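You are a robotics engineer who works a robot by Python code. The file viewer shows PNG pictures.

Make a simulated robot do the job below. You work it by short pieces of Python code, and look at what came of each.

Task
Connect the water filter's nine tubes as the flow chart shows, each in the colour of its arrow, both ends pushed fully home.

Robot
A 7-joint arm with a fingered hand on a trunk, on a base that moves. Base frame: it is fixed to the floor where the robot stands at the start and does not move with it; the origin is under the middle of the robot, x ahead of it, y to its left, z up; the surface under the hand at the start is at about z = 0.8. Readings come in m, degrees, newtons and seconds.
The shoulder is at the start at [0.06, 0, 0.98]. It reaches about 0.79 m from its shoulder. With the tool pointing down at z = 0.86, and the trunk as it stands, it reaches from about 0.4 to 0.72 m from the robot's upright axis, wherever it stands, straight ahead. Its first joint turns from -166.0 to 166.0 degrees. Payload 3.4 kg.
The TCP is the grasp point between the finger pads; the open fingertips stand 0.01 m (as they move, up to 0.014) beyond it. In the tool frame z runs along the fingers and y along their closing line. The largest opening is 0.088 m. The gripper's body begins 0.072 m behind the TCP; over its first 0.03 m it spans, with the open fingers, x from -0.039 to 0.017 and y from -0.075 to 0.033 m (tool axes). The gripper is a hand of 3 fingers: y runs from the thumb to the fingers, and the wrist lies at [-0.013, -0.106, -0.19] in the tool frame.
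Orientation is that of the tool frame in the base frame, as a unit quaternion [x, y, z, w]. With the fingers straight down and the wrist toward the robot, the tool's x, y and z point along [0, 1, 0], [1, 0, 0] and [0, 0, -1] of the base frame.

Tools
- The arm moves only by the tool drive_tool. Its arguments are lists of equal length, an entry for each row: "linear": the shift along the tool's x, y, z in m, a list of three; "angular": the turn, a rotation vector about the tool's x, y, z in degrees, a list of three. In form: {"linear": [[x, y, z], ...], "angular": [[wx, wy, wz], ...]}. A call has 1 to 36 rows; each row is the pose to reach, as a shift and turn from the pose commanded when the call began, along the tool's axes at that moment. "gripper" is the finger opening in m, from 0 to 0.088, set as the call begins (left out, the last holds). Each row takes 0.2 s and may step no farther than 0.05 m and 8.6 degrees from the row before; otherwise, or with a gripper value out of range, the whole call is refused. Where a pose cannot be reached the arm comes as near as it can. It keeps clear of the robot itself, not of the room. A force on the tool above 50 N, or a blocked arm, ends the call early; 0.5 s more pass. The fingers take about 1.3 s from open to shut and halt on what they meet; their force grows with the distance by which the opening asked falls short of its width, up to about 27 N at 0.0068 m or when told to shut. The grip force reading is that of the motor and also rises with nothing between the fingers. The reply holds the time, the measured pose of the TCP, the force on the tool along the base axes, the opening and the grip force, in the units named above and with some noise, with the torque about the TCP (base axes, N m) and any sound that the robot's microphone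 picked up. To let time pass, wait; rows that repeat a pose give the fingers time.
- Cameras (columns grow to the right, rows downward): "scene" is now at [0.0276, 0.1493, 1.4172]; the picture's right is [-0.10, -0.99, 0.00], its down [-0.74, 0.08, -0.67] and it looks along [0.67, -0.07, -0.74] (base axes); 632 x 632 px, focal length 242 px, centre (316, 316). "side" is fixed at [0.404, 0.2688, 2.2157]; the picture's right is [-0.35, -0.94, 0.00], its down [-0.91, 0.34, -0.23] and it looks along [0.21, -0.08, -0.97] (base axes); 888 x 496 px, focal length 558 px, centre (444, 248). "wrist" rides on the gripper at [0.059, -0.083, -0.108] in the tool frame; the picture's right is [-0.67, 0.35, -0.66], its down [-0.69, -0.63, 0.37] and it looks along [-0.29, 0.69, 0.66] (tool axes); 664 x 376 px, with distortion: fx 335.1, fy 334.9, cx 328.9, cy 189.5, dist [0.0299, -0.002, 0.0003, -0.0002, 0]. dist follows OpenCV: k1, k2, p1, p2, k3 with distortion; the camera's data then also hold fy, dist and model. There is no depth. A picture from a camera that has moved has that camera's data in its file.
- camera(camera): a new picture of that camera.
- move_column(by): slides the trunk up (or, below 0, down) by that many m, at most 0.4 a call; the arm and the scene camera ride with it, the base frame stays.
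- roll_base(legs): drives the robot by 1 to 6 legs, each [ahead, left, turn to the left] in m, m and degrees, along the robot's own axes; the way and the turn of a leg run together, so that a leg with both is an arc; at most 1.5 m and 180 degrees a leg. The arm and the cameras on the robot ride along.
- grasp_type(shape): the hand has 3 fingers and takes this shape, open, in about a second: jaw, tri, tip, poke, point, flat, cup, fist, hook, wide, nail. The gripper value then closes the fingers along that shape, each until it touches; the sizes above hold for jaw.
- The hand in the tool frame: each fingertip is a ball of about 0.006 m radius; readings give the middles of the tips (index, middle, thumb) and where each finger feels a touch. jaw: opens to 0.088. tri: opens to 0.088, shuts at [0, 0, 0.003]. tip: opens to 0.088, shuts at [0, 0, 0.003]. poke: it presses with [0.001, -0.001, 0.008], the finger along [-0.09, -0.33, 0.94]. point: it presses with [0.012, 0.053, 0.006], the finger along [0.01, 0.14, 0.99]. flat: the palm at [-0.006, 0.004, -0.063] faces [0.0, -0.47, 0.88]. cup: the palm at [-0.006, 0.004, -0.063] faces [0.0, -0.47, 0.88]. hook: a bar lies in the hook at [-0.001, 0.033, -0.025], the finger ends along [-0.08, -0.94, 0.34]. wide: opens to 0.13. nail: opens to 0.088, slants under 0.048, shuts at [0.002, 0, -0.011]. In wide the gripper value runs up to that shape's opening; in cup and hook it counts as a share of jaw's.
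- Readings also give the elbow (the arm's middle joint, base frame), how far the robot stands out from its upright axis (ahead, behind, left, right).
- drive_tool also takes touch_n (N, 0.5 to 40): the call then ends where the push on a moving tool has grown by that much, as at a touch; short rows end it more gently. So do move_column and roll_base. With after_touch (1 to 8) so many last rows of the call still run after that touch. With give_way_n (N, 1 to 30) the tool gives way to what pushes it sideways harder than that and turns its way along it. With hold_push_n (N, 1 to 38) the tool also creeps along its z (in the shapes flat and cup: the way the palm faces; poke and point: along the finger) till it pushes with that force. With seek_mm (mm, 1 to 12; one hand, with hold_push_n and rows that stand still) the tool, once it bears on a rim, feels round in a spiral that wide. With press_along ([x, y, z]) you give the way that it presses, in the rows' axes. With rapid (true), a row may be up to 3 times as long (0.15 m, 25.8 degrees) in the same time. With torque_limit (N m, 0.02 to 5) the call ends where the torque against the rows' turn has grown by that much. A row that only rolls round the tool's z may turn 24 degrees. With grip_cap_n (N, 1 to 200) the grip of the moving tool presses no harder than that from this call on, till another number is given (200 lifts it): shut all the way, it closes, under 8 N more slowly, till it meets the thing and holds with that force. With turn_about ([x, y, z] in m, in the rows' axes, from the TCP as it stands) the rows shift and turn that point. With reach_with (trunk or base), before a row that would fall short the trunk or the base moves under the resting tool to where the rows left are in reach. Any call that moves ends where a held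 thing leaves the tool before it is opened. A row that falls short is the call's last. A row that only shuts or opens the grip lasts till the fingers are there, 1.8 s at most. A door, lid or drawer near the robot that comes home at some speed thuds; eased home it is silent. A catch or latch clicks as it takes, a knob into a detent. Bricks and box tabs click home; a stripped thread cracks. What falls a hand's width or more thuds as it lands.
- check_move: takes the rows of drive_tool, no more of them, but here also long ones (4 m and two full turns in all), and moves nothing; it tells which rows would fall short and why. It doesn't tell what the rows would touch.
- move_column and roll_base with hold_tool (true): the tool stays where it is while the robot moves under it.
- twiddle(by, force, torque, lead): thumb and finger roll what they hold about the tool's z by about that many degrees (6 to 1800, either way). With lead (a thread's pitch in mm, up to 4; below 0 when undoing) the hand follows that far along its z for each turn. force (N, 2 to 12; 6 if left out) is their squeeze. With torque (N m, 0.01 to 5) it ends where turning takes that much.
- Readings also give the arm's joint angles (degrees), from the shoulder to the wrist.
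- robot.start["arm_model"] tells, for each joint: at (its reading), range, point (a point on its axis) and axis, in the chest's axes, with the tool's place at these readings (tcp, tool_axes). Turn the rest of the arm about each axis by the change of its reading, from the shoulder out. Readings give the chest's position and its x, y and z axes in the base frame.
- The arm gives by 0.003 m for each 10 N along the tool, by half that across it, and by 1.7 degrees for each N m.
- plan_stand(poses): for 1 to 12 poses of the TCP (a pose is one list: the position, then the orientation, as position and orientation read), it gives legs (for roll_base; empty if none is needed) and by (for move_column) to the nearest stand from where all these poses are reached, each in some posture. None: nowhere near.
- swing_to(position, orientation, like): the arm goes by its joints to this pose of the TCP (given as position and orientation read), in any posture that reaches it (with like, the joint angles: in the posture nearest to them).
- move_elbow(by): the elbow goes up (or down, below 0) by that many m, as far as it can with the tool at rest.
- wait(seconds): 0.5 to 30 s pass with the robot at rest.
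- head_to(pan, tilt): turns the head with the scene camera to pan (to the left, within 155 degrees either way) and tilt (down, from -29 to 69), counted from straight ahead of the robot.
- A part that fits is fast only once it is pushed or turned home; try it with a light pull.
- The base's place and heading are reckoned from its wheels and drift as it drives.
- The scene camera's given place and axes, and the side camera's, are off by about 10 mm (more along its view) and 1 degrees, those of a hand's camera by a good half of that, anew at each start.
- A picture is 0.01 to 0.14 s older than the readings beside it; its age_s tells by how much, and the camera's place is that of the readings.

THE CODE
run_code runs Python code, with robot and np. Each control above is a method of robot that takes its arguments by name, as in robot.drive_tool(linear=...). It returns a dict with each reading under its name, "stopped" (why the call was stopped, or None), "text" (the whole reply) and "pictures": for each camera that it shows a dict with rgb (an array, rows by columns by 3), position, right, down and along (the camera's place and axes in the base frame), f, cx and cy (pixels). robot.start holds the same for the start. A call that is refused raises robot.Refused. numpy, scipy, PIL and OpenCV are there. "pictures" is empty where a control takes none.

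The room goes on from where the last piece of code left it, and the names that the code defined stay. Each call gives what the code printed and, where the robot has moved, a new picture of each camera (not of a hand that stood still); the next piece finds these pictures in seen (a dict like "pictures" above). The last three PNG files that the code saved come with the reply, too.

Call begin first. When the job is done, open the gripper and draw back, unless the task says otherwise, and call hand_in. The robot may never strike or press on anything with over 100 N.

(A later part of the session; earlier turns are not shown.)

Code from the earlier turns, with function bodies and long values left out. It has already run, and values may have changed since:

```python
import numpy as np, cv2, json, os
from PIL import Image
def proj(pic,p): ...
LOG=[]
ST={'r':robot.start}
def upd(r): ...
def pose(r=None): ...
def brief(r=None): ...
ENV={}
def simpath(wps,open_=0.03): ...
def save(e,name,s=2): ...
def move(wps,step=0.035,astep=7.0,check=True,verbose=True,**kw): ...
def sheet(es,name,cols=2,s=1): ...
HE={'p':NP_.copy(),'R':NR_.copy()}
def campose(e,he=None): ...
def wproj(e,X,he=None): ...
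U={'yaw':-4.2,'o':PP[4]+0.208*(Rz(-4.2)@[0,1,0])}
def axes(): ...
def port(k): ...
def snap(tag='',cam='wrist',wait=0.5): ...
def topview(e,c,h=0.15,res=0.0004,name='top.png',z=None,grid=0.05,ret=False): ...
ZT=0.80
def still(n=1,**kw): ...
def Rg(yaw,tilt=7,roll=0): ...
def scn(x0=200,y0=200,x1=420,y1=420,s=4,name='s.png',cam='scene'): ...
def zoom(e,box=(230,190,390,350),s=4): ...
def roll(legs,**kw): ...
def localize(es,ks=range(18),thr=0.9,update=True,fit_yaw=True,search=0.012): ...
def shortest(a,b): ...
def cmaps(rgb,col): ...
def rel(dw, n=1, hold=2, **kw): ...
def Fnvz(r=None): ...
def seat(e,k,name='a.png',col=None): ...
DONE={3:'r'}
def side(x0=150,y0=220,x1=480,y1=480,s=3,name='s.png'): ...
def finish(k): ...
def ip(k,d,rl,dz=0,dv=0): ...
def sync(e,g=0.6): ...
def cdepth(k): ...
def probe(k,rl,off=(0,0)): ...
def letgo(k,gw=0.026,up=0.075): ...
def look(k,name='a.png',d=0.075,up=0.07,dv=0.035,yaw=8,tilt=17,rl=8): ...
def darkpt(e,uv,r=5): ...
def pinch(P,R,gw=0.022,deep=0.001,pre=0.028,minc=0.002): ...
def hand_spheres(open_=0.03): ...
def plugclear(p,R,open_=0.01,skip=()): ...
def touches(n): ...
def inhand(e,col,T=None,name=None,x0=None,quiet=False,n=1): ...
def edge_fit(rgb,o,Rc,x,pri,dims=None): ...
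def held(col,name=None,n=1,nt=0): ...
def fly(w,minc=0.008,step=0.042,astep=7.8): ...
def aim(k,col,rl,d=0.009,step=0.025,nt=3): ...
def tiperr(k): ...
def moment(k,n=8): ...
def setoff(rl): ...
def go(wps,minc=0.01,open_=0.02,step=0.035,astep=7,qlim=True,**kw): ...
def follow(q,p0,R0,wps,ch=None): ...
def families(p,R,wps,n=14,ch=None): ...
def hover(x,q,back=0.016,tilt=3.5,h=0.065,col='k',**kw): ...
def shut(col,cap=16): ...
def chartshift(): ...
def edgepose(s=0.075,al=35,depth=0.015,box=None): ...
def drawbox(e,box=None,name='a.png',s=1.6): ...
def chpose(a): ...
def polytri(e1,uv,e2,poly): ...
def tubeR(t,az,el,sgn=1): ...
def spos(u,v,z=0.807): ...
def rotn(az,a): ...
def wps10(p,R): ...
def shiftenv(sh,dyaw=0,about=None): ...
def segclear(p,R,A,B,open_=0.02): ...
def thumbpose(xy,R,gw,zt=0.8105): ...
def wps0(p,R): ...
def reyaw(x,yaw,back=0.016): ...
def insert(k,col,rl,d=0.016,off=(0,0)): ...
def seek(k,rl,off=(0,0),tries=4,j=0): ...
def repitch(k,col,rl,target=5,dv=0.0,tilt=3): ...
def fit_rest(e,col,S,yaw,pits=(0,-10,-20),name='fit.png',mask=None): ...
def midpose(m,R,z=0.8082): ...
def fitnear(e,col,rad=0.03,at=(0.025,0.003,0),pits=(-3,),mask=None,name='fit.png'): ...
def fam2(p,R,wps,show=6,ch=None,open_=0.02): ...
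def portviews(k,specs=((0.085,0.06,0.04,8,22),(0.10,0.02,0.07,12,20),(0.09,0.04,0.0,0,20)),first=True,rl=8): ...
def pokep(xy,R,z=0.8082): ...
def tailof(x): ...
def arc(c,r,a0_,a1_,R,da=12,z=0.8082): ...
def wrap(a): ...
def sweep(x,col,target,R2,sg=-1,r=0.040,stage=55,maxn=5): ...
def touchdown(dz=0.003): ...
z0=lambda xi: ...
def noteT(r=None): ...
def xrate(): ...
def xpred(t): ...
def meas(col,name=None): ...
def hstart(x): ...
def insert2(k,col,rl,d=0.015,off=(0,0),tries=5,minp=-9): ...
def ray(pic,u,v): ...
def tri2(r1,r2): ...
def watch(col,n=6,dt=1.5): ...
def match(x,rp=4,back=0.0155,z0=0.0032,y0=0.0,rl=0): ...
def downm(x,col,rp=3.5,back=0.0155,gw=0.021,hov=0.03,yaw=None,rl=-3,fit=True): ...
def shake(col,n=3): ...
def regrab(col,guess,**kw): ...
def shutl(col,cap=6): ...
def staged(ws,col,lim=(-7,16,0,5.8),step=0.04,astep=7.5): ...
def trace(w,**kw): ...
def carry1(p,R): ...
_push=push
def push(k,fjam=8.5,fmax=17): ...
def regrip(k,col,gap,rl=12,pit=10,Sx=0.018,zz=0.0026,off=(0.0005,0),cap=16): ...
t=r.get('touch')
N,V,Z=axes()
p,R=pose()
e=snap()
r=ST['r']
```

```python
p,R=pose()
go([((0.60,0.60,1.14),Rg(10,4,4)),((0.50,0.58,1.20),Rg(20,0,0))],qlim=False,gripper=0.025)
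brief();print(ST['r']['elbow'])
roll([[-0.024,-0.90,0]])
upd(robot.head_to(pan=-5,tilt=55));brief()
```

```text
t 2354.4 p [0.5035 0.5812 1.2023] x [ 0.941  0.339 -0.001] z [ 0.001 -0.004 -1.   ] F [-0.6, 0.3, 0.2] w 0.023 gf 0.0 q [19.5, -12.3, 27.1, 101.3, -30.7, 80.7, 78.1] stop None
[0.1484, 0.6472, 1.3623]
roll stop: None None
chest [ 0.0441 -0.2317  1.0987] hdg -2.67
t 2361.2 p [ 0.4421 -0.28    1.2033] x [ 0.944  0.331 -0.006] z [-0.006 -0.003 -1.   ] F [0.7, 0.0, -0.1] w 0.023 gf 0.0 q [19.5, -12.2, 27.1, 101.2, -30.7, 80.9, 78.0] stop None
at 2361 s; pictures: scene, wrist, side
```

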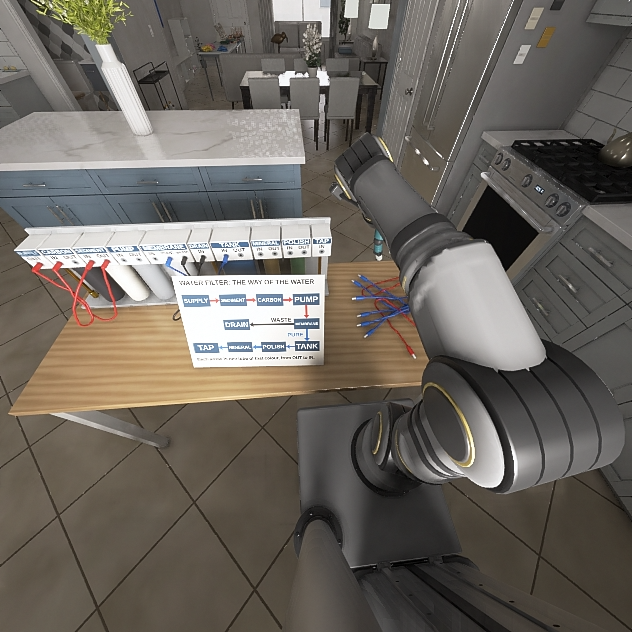

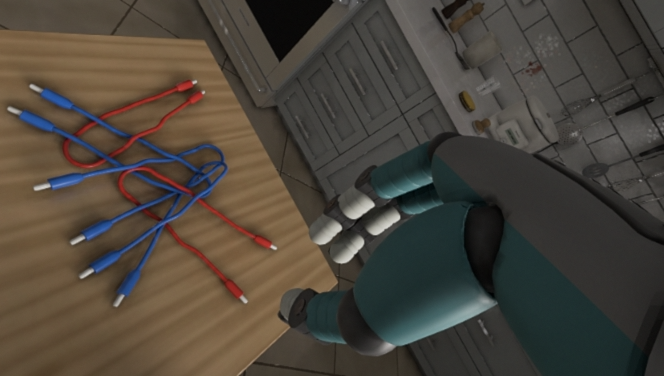

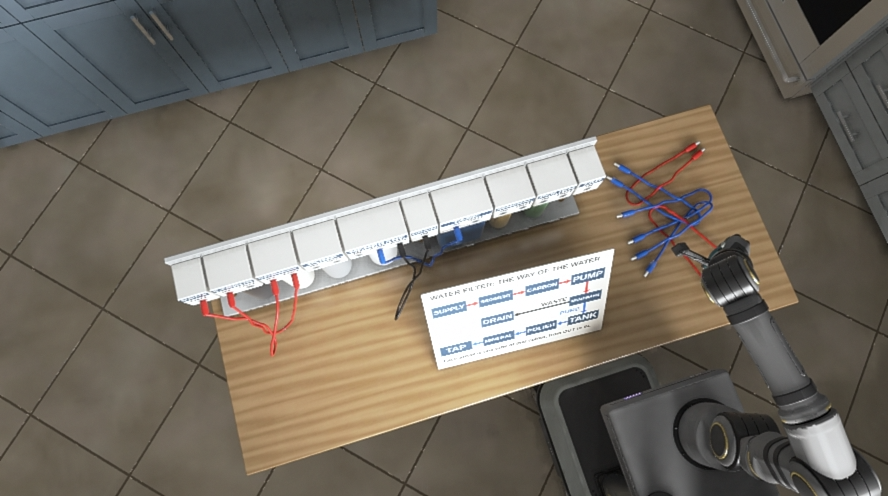

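```python
pic=robot.camera(camera='scene')['pictures']['scene'];s=4;x0,y0=160,200
im=cv2.resize(pic['rgb'][y0:y0+200,x0:x0+270],None,fx=s,fy=s,interpolation=cv2.INTER_CUBIC)
for k in range(18):
    uv=proj(pic,port(k)[None])[0];cv2.circle(im,(int((uv[0]-x0)*s),int((uv[1]-y0)*s)),5,(0,255,0),1)
c,Rb,h=ENV['chart']
for a in(-1,1):
    for b in(-1,1):
        uv=proj(pic,(c+Rb@(h*[a,b,0]))[None])[0];cv2.circle(im,(int((uv[0]-x0)*s),int((uv[1]-y0)*s)),5,(255,0,255),1)
Image.fromarray(im).save('s.png')
```

```text
at 2361 s; pictures: s.png
```

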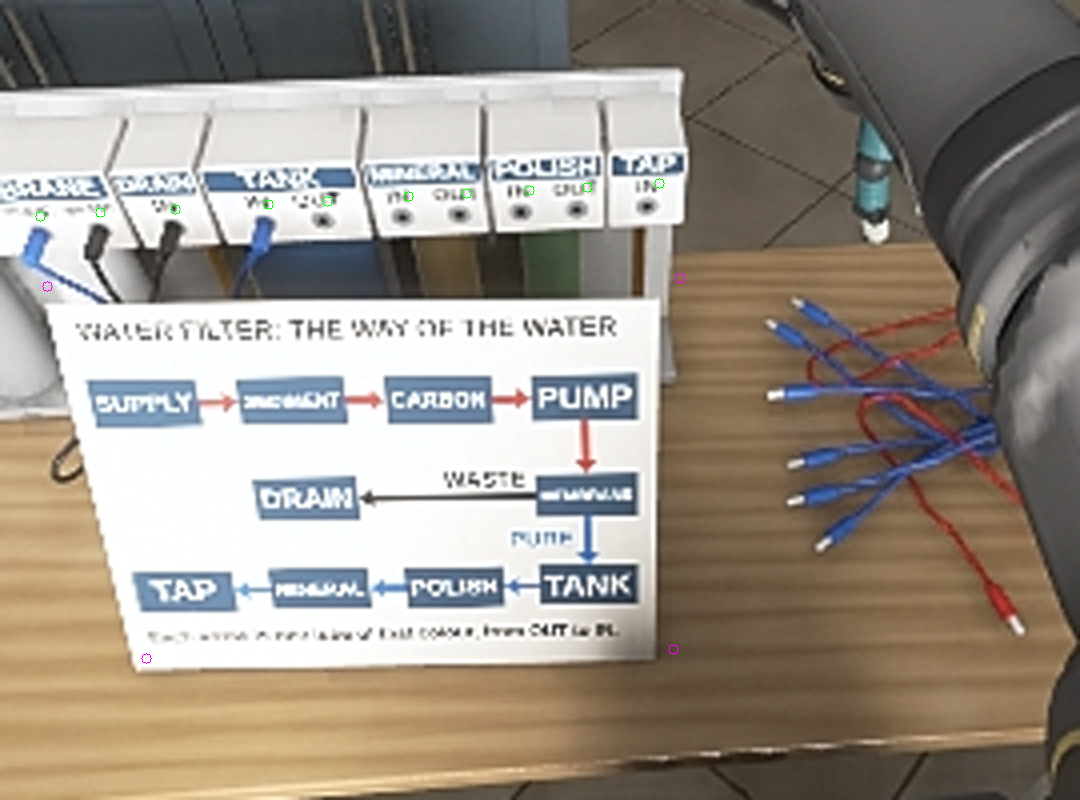

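```python
N,V,Z=axes();k=16;o0=port(k).copy();yw0=U['yaw']
go((port(k)-N*0.105+Z*0.09+V*0.03,Rg(U['yaw']+8,22,8)),minc=0.015,qlim=False);brief()
e=snap('p',wait=0.7);save(e,'w.png',1.5)
localize([e],ks=range(12,18),thr=0.78,fit_yaw=False,search=0.02);print(port(k)-o0)
```

```text
t 2363.4 p [ 0.5932 -0.1019  1.1088] x [0.928 0.026 0.372] z [ 0.364  0.161 -0.917] F [0.0, -0.3, 0.1] w 0.023 gf 0.0 q [-3.6, 27.8, 36.8, 77.8, -52.0, 82.3, 137.2] stop None
ports seen [14, 15, 16, 17]
shift mm/deg [ 0.69 11.8   0.25 -0.  ] sd [0.21 0.11 0.39 0.02] rms px 0.20
[0.0007 0.0118 0.0002]
at 2364 s; pictures: scene, wrist, side, w.png
```

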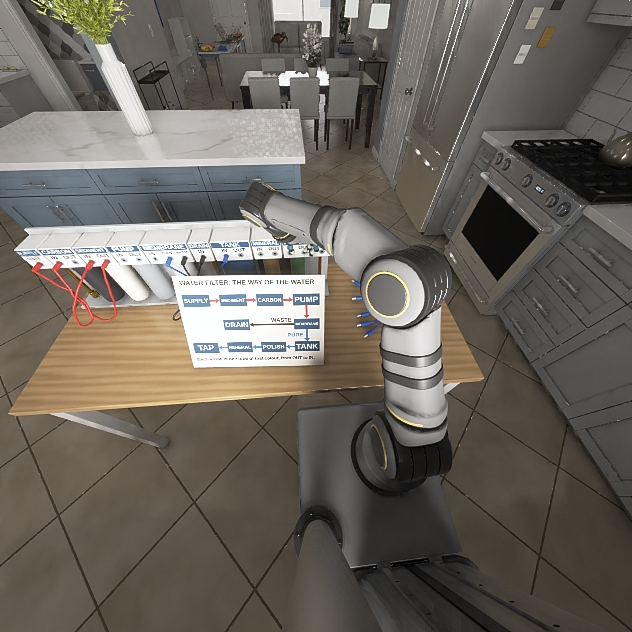

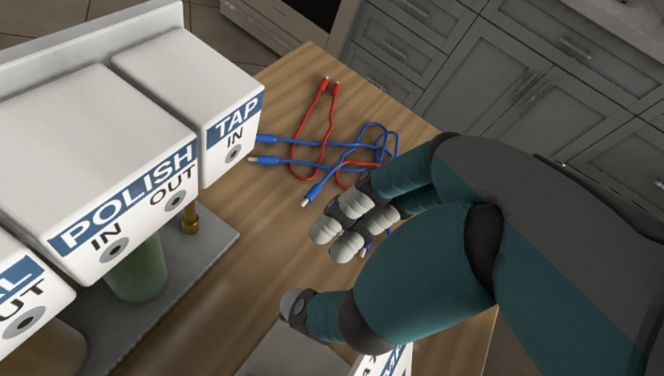

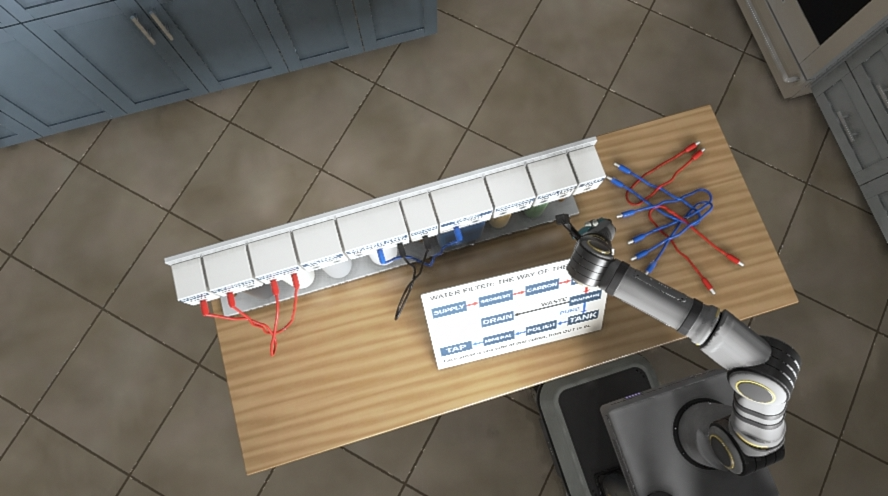

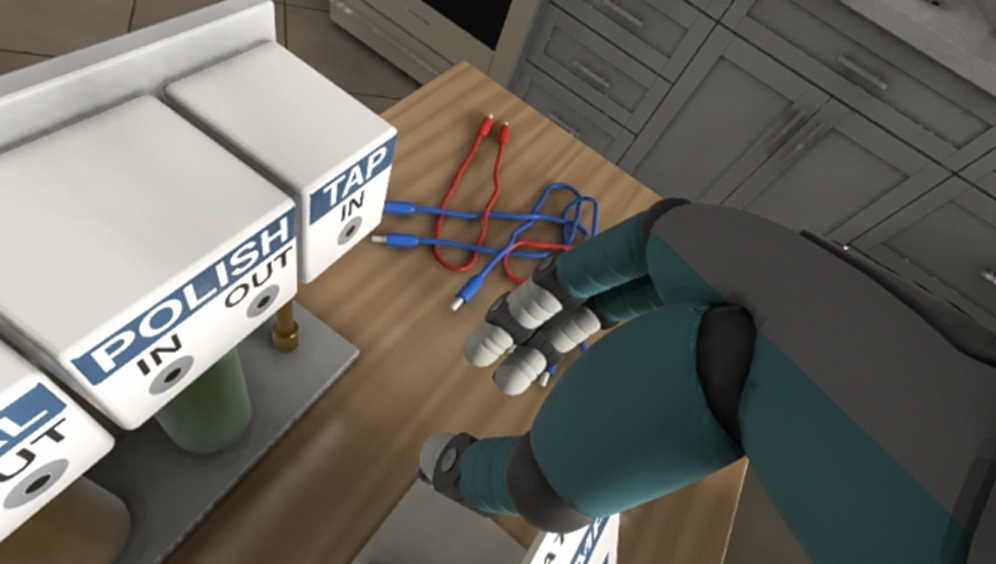

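```python
shiftenv(port(k)-o0);o0=port(k).copy()
portviews(16,specs=((0.085,0.07,0.03,8,22),(0.08,0.06,-0.02,5,20),(0.085,0.07,0.08,4,20)));shiftenv(port(k)-o0);print(port(16),U)
go([((0.58,-0.20,1.13),Rg(10,10,0)),((0.55,-0.36,1.10),Rg(40,0,0))],qlim=False)
hv=[]
def lookat(c,yaw,h=0.16,tilt=0,rl=0,uv=(200,170)):
    # tool pose so that point c appears at pixel uv, at distance h from the camera
    R=Rg(yaw,tilt,rl);d=np.array([(uv[0]-328.9)/335.1,(uv[1]-189.5)/334.9,1]);d/=np.linalg.norm(d)
    dw=R@HE['R']@d;o=np.array([c[0],c[1],ZT+0.005])-dw*h;return o-R@HE['p'],R
for c,yw in(((0.62,-0.36),60),((0.56,-0.42),60)):
    p,R=lookat(c,yw,0.26);print(p);go((p,R),qlim=False);hv.append(snap());brief()
sheet(hv,'w.png',1,2)
```

```text
ports seen [14, 15, 16, 17]
shift mm/deg [-0.82 -0.39  0.02 -0.01] sd [0.21 0.14 0.4  0.02] rms px 0.24
[14, 15, 16, 17]
[15, 16, 17]
[13, 14, 15, 16, 17]
reloc 3 views shift [ 0.23 -0.23  0.08 -0.19] sd [0.37 0.38 0.33 0.06] px 0.09 last dv [-0.   0.3 -0.3]
[ 0.6945 -0.1249  1.0217] {'yaw': np.float64(-3.308610104237057), 'o': array([0.7417, 0.6919, 1.0217])}
[ 0.5286 -0.3827  0.9094]
t 2374.2 p [ 0.5259 -0.3824  0.9093] x [ 0.504  0.864 -0.006] z [-0.    -0.007 -1.   ] F [0.1, -1.5, -0.1] w 0.023 gf 0.0 q [27.4, 22.3, 13.2, 121.8, -92.5, 11.7, 99.4] stop None
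[ 0.4686 -0.4427  0.9094]
t 2376.4 p [ 0.4688 -0.441   0.9088] x [0.506 0.862 0.003] z [ 0.003  0.002 -1.   ] F [0.4, -0.6, -0.5] w 0.023 gf 0.0 q [51.2, 19.2, 23.2, 128.4, -123.7, 5.8, 118.2] stop None
at 2376 s; pictures: scene, wrist, side, a.png, w.png
```

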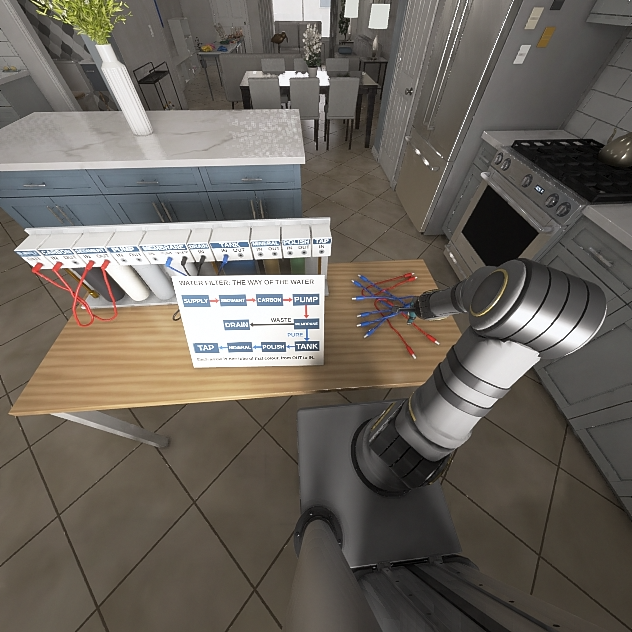

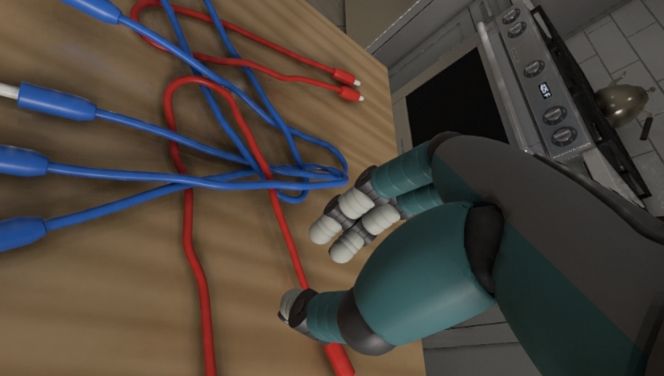

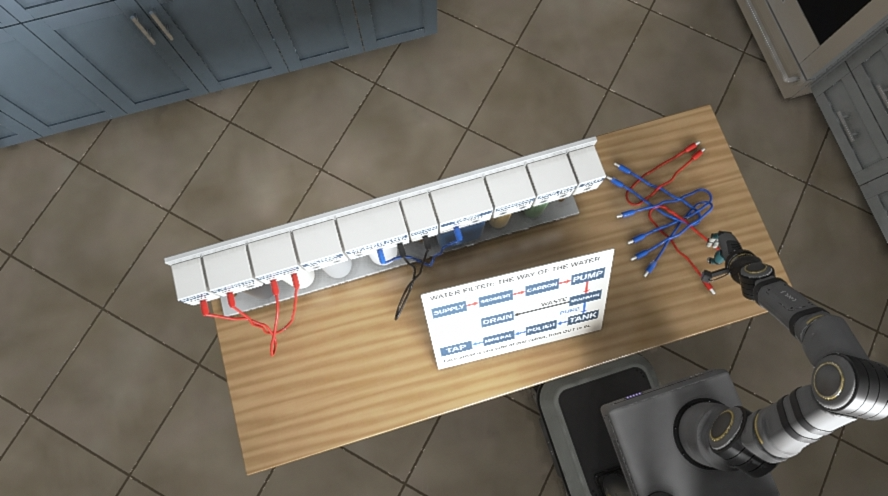

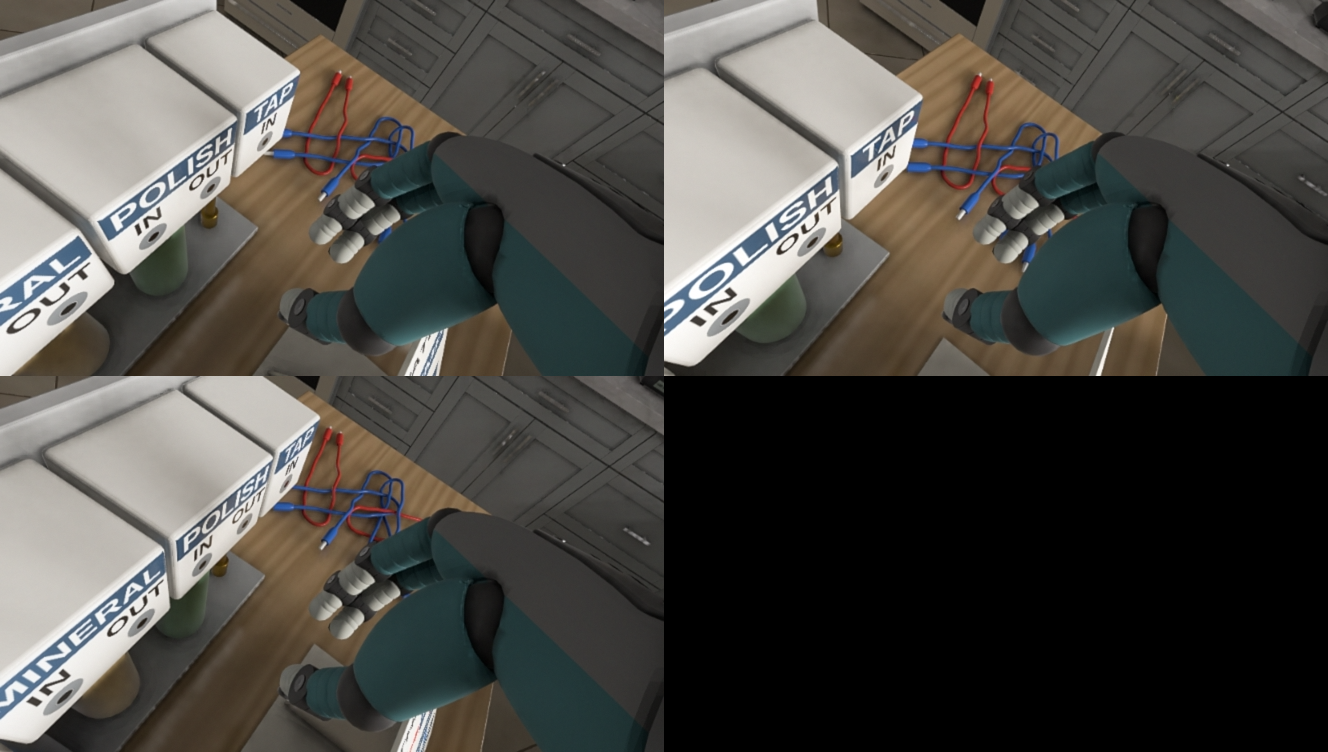

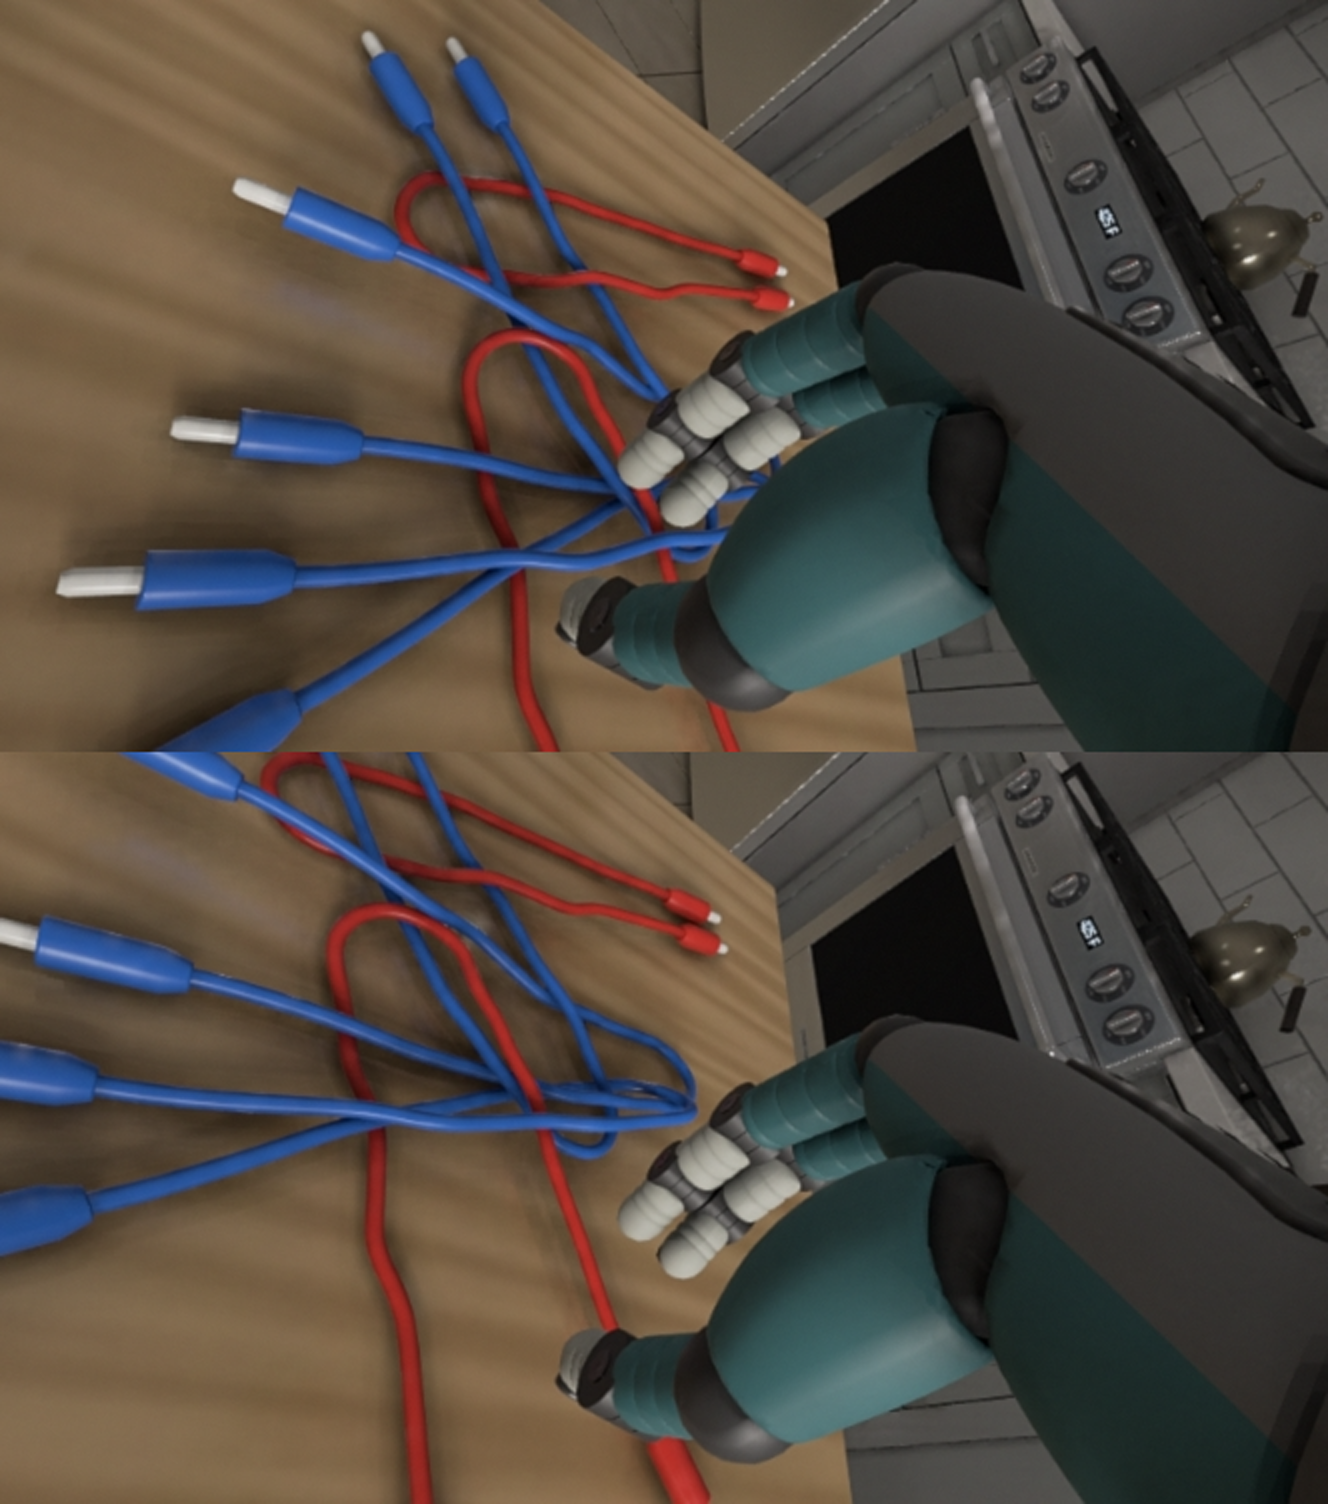

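```python
def lookdown(c,yaw,h=0.2,uv=(220,130),lean=(0,0)):
    d=np.array([(uv[0]-328.9)/335.1,(uv[1]-189.5)/334.9,1]);d/=np.linalg.norm(d)
    R=Rg(yaw,0,0);dw=R@HE['R']@d;t=np.array([lean[0],lean[1],-1.]);t/=np.linalg.norm(t);R=shortest(dw,t)@R
    o=np.array([c[0],c[1],ZT+0.005])-t*h;return o-R@HE['p'],R
hv=[]
for c,yw,h in(((0.57,-0.41),40,0.36),((0.555,-0.44),40,0.17)):
    p,R=lookdown(c,yw,h);print(p,R[:,2],simpath([(p,R)]));go((p,R),qlim=False);hv.append(snap(wait=0.8));brief()
topview(hv[0],(0.57,-0.41),h=0.22,res=0.0004,name='top.png',z=ZT+0.008);save(hv[1],'w.png',2)
```

```text
[ 0.5105 -0.4454  1.0339] [-0.4695  0.4665 -0.7496] ({'table': 0.1175, 'unit': 0.213, 'chart': 0.1625}, 0.0002, array([ -10.,   70.,  -90.,   64., -113., -102.,  170.]), 2.0)
t 2379.9 p [ 0.514  -0.4494  1.0343] x [ 0.744  0.665 -0.059] z [-0.477  0.467 -0.744] F [0.3, -0.6, 0.2] w 0.023 gf 0.1 q [52.3, 49.0, 49.2, 60.8, -35.2, 89.6, 35.1] stop None
[ 0.4955 -0.4754  0.8439] [-0.4695  0.4665 -0.7496] ({'table': 0.0255, 'unit': 0.2116, 'chart': 0.2315}, 0.0, array([ 55.,  64.,  41.,  72., -43.,  66.,  37.]), 29.0)
t 2382.5 p [ 0.493  -0.4763  0.8427] x [ 0.752  0.657 -0.06 ] z [-0.467  0.466 -0.752] F [-0.2, -0.9, -0.4] w 0.023 gf 0.1 q [55.9, 63.6, 41.8, 72.6, -44.0, 65.2, 38.0] stop None
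at 2383 s; pictures: scene, wrist, side, top.png, w.png
```

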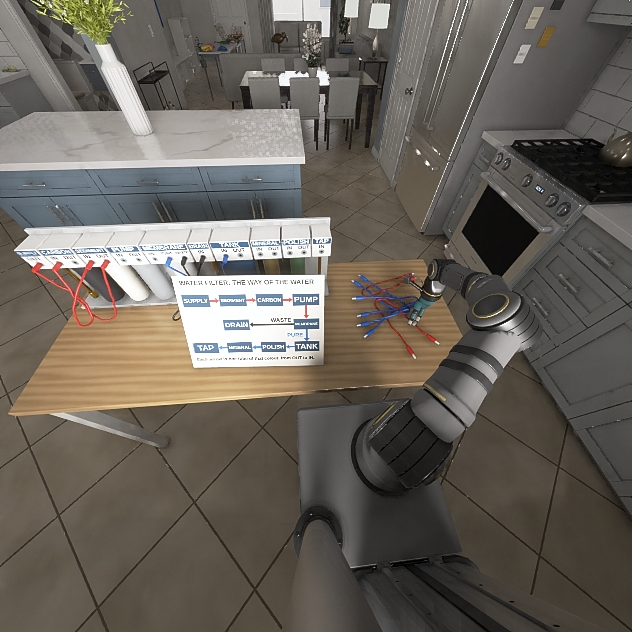

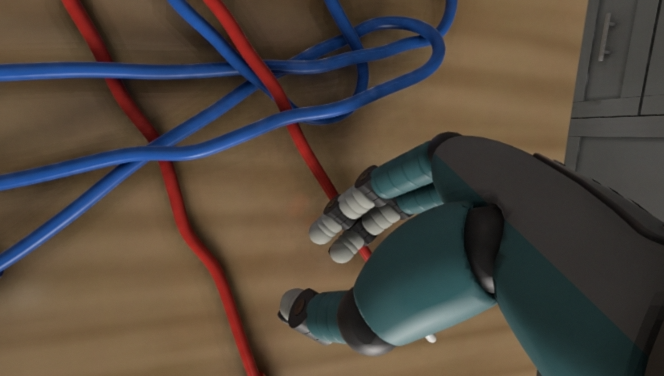

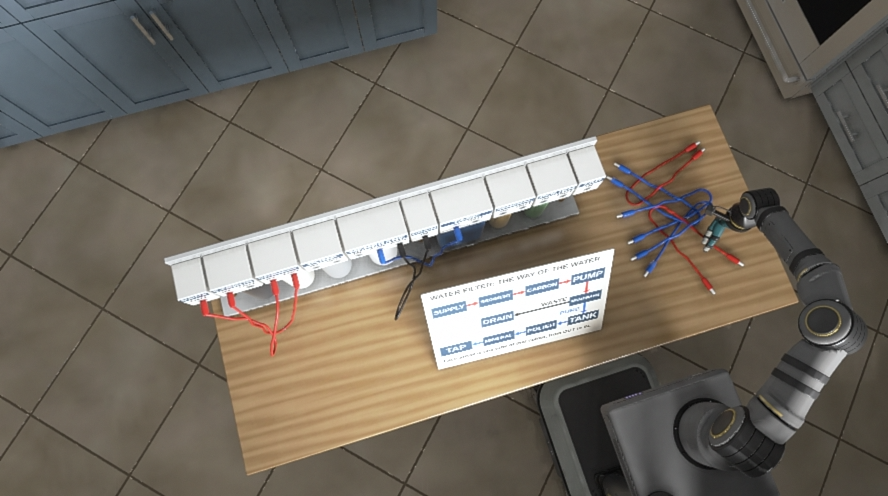

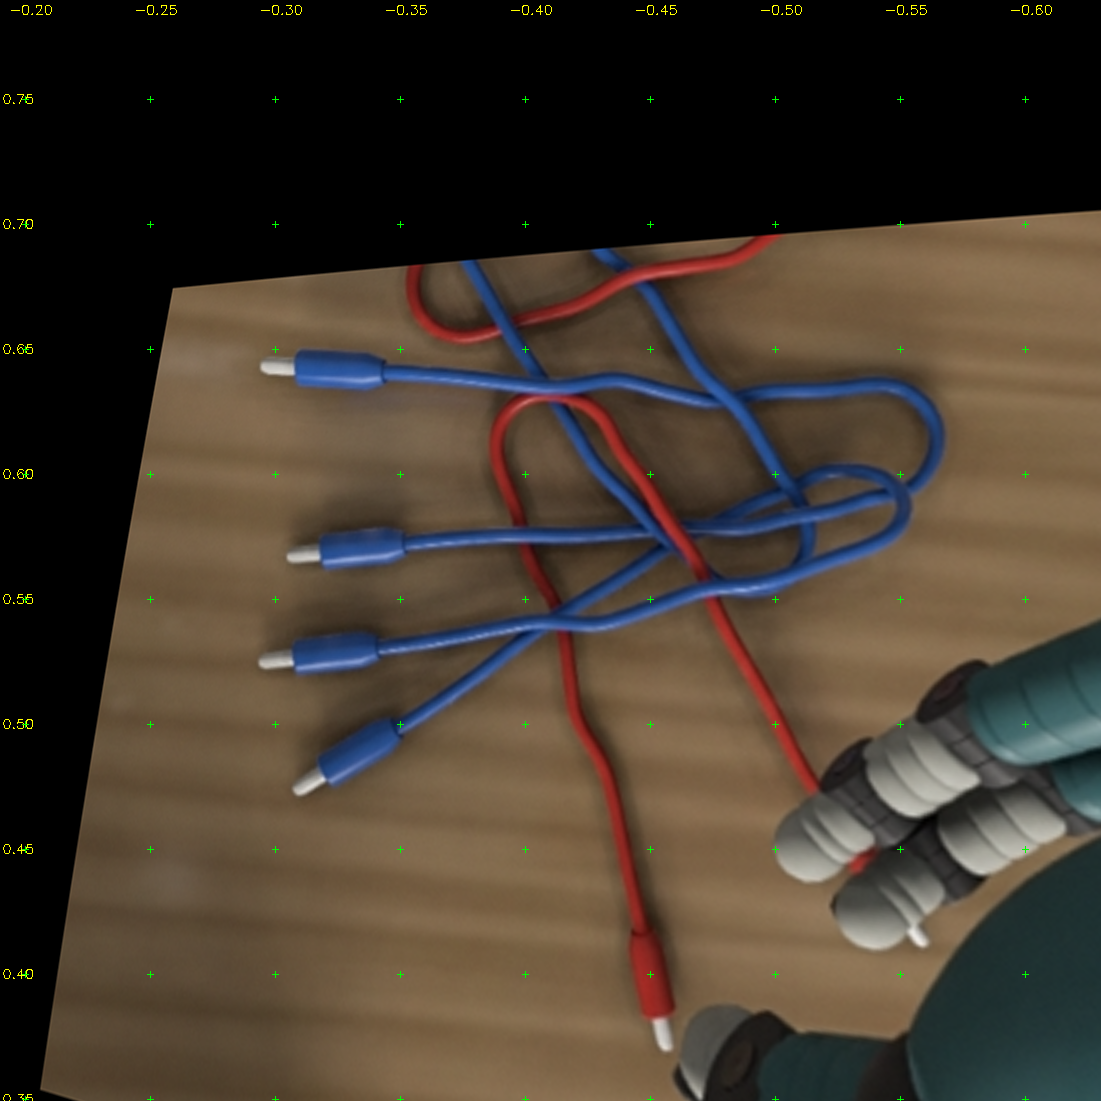

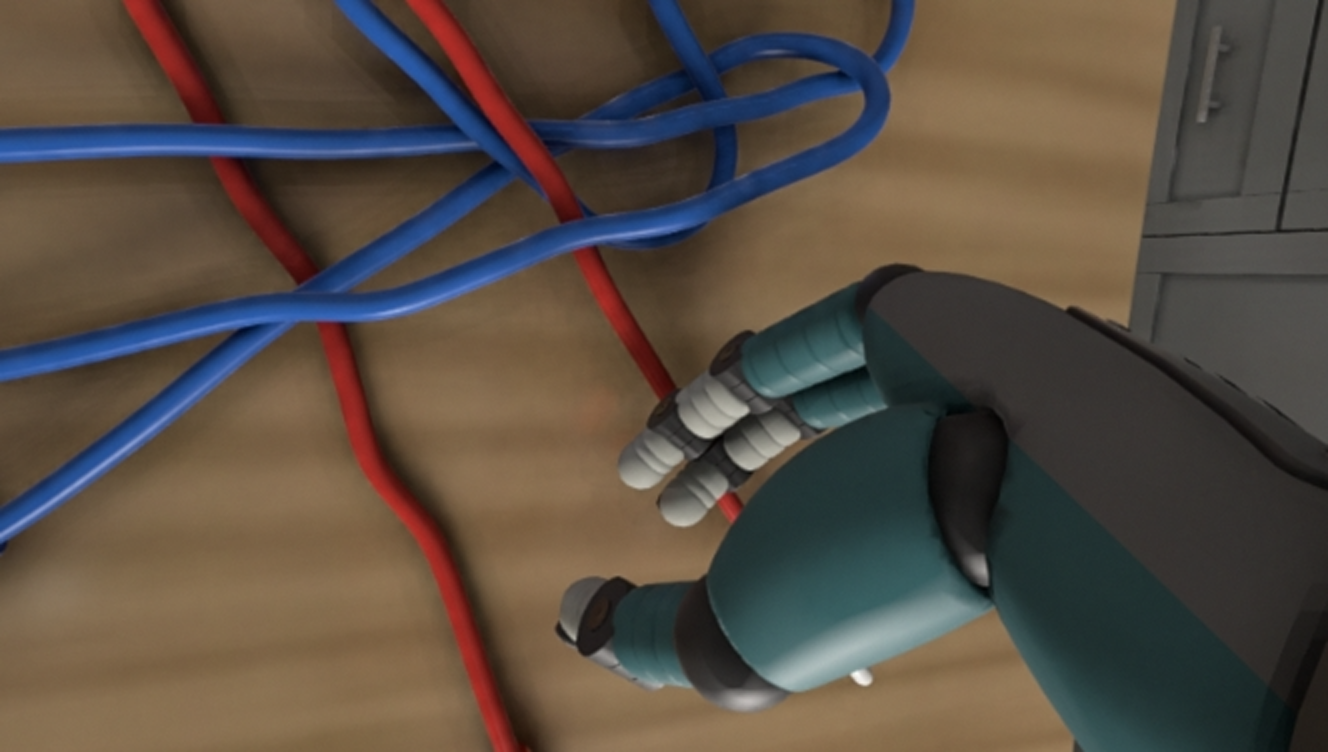

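```python
HV=[e for e in LOG[-4:]]
from scipy import ndimage as ndi
def ridge(e,col):
    m=cmaps(e['pic']['rgb'],col)[0];return ndi.gaussian_filter(ndi.distance_transform_edt(cv2.resize(m,None,fx=3,fy=3,interpolation=cv2.INTER_CUBIC)>0.5)/3,1.5)
def heights(e0,es,col,pts,zr=(0.002,0.03),z0_=0.008):
    Rs=[ridge(e,col) for e in es];o=campose(e0)[0];out=[]
    for xy in pts:
        X=np.array([xy[0],xy[1],ZT+z0_]);zs=np.arange(zr[0],zr[1],0.0005);P=o+(X-o)*((o[2]-ZT-zs)/(o[2]-X[2]))[:,None];row=[]
        for e,Rm in zip(es,Rs):
            uv=wproj(e,P);v=ndi.map_coordinates(Rm,[uv[:,1]*3-0.5,uv[:,0]*3-0.5],order=1);i=np.argmax(v);row.append((round(zs[i]*1000,1),round(float(v[i]),1)))
        print(xy,row);out.append(row)
def px2xy(u,v,c=(0.57,-0.41),h=0.22,res=0.0004): return (round(c[0]+h-v*res,4),round(c[1]+h-u*res,4))
heights(HV[2],[HV[0],HV[1],HV[3]],'r',[px2xy(*a) for a in((515,520),(498,465),(497,435),(512,408),(545,398),(585,405),(610,430),(628,460),(655,500),(690,555),(730,635),(780,730))])
heights(HV[2],[HV[0],HV[1],HV[3]],'b',[px2xy(*a) for a in((660,605),(780,582),(850,558),(895,528),(903,505),(885,480),(850,470),(820,478))])
```

```text
(0.582, -0.396) [(np.float64(9.0), 1.3), (np.float64(10.0), 1.5), (np.float64(4.5), 1.7)]
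(0.604, -0.3892) [(np.float64(5.5), 3.8), (np.float64(5.0), 4.3), (np.float64(2.0), 0.0)]
(0.616, -0.3888) [(np.float64(6.5), 3.6), (np.float64(3.0), 4.4), (np.float64(2.0), 0.0)]
(0.6268, -0.3948) [(np.float64(15.5), 3.7), (np.float64(12.5), 4.2), (np.float64(2.0), 0.0)]
(0.6308, -0.408) [(np.float64(18.5), 2.3), (np.float64(18.0), 2.9), (np.float64(2.0), 0.0)]
(0.628, -0.424) [(np.float64(18.5), 3.7), (np.float64(18.5), 3.7), (np.float64(2.0), 0.0)]
(0.618, -0.434) [(np.float64(18.5), 3.7), (np.float64(18.0), 3.7), (np.float64(2.0), 0.0)]
(0.606, -0.4412) [(np.float64(18.5), 3.7), (np.float64(18.0), 3.9), (np.float64(11.0), 4.5)]
(0.59, -0.452) [(np.float64(16.0), 0.5), (np.float64(18.5), 3.9), (np.float64(21.5), 7.5)]
(0.568, -0.466) [(np.float64(21.0), 3.2), (np.float64(20.0), 2.8), (np.float64(29.5), 4.3)]
(0.536, -0.482) [(np.float64(2.0), 0.0), (np.float64(15.0), 3.8), (np.float64(20.0), 5.4)]
(0.498, -0.502) [(np.float64(9.5), 1.1), (np.float64(11.5), 3.7), (np.float64(2.0), 0.0)]
(0.548, -0.454) [(np.float64(29.5), 3.7), (np.float64(25.0), 4.0), (np.float64(29.5), 4.6)]
(0.5572, -0.502) [(np.float64(8.5), 2.5), (np.float64(12.0), 3.2), (np.float64(26.0), 3.4)]
(0.5668, -0.53) [(np.float64(2.0), 0.0), (np.float64(29.5), 0.0), (np.float64(29.0), 0.0)]
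(0.5788, -0.548) [(np.float64(2.0), 0.0), (np.float64(29.5), 1.9), (np.float64(26.0), 5.6)]
(0.588, -0.5512) [(np.float64(2.0), 0.0), (np.float64(21.5), 5.2), (np.float64(28.0), 5.5)]
(0.598, -0.544) [(np.float64(16.5), 2.8), (np.float64(12.0), 5.4), (np.float64(19.5), 6.0)]
(0.602, -0.53) [(np.float64(2.0), 0.0), (np.float64(8.0), 2.0), (np.float64(11.5), 5.7)]
(0.5988, -0.518) [(np.float64(2.0), 0.0), (np.float64(2.0), 3.8), (np.float64(19.5), 5.9)]
at 2383 s; pictures: none, as the robot has not moved
```

```python
p,R=pose();go([(p+[0,0,0.06],R),((0.60,-0.44,0.88),Rg(30,0,0))],qlim=False)
upd(robot.grasp_type(shape='tip'));still(4,gripper=0.013,grip_cap_n=6)
Rr=Rg(30,0,0);c=np.array([0.606,-0.4395,0.818]);pg=c+Rr[:,1]*0.003
go([(pg+[0,0,0.022],Rr)],qlim=False);e=snap();brief();print(e['r']['fingertips'])
def mark(e,pts,name='w.png',box=(200,130,420,376),s=4):
    im=zoom(e,box,s)
    for X in pts:
        uv=wproj(e,np.array(X,float));cv2.circle(im,(int((uv[0]-box[0])*s),int((uv[1]-box[1])*s)),4,(0,255,0),-1)
    Image.fromarray(im).save(name)
mark(e,[c,(0.6167,-0.4333,0.818),(0.6265,-0.4235,0.818),(0.5895,-0.451,0.8185)])
```

```text
t 2390.0 p [ 0.6037 -0.4413  0.8388] x [ 0.865  0.502 -0.008] z [-0.004 -0.009 -1.   ] F [-0.4, -0.9, -0.5] w 0.0137 gf 0.1 q [28.6, 52.3, 21.2, 88.6, -82.0, 38.8, 104.9] stop None
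[[0.0012, 0.0123, 0.0025], [-0.0071, -0.0027, -0.039], [-0.0003, -0.0124, 0.0021]]
at 2390 s; pictures: scene, wrist, side, w.png
```

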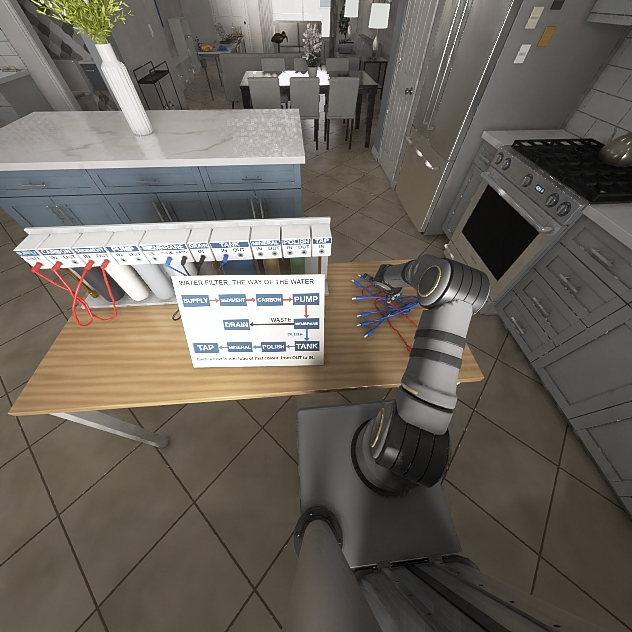

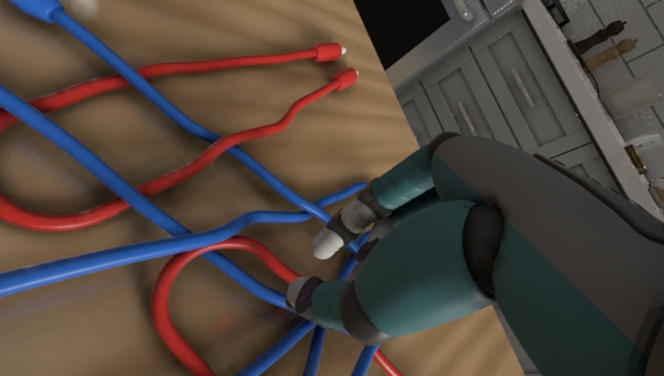

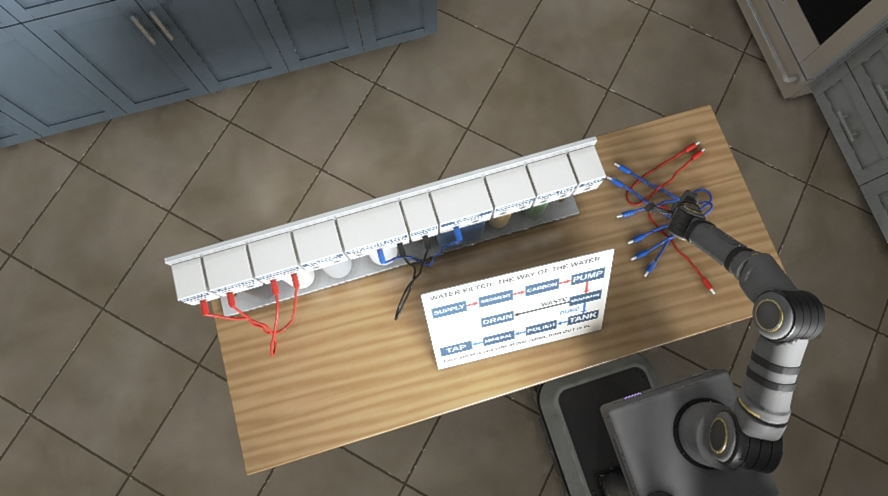

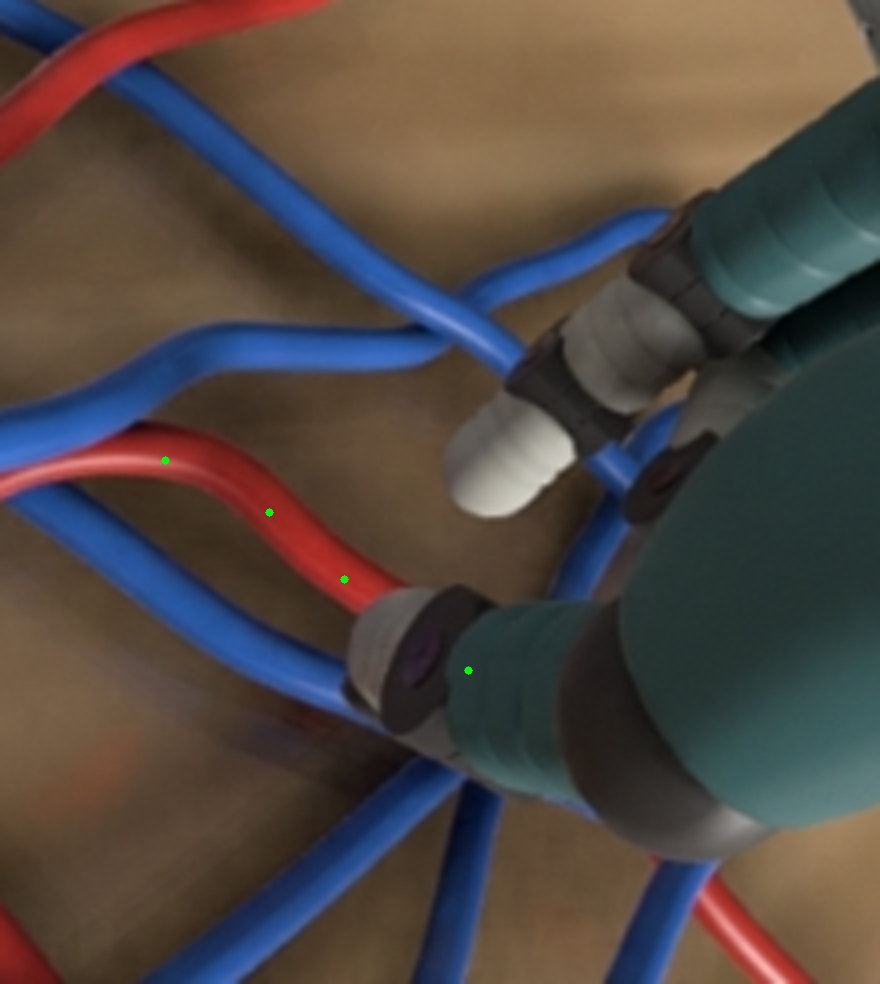

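```python
pg=np.array([0.6085,-0.4382,0.814])+Rr[:,1]*0.003
r=move([(pg+[0,0,0.018],Rr),(pg,Rr)],step=0.004,touch_n=3);e1=snap();print(r.get('touch'))
r=still(4,gripper=0.0,grip_cap_n=6);print(r.get('touch'),r['width'],r['fingertips']);e2=snap()
r=move([(pg+[0.012,0.003,0.03],Rr)],step=0.006,touch_n=4);e3=snap();print(r.get('touch'))
sheet([zoom(a,(200,130,420,376),2) for a in(e1,e2,e3)],'w.png',3)
```

```text
t 2392.1 p [ 0.6135 -0.441   0.8166] x [ 0.865  0.502 -0.001] z [-0.002  0.001 -1.   ] F [-0.2, 0.3, 0.6] w 0.0138 gf 0.0 q [27.1, 56.8, 20.0, 84.7, -82.8, 37.9, 105.8] stop None
None
None 0.0 [[0.0009, 0.006, 0.0042], [-0.007, -0.0032, -0.0456], [-0.0002, -0.0089, 0.0035]]
t 2396.8 p [ 0.6203 -0.4379  0.8418] x [0.865 0.502 0.005] z [ 0.006 -0.    -1.   ] F [0.6, 0.9, -1.0] w 0.0 gf 5.8 q [27.5, 54.2, 21.5, 84.3, -79.5, 39.6, 102.1] stop None
None
at 2398 s; pictures: scene, wrist, side, w.png
```

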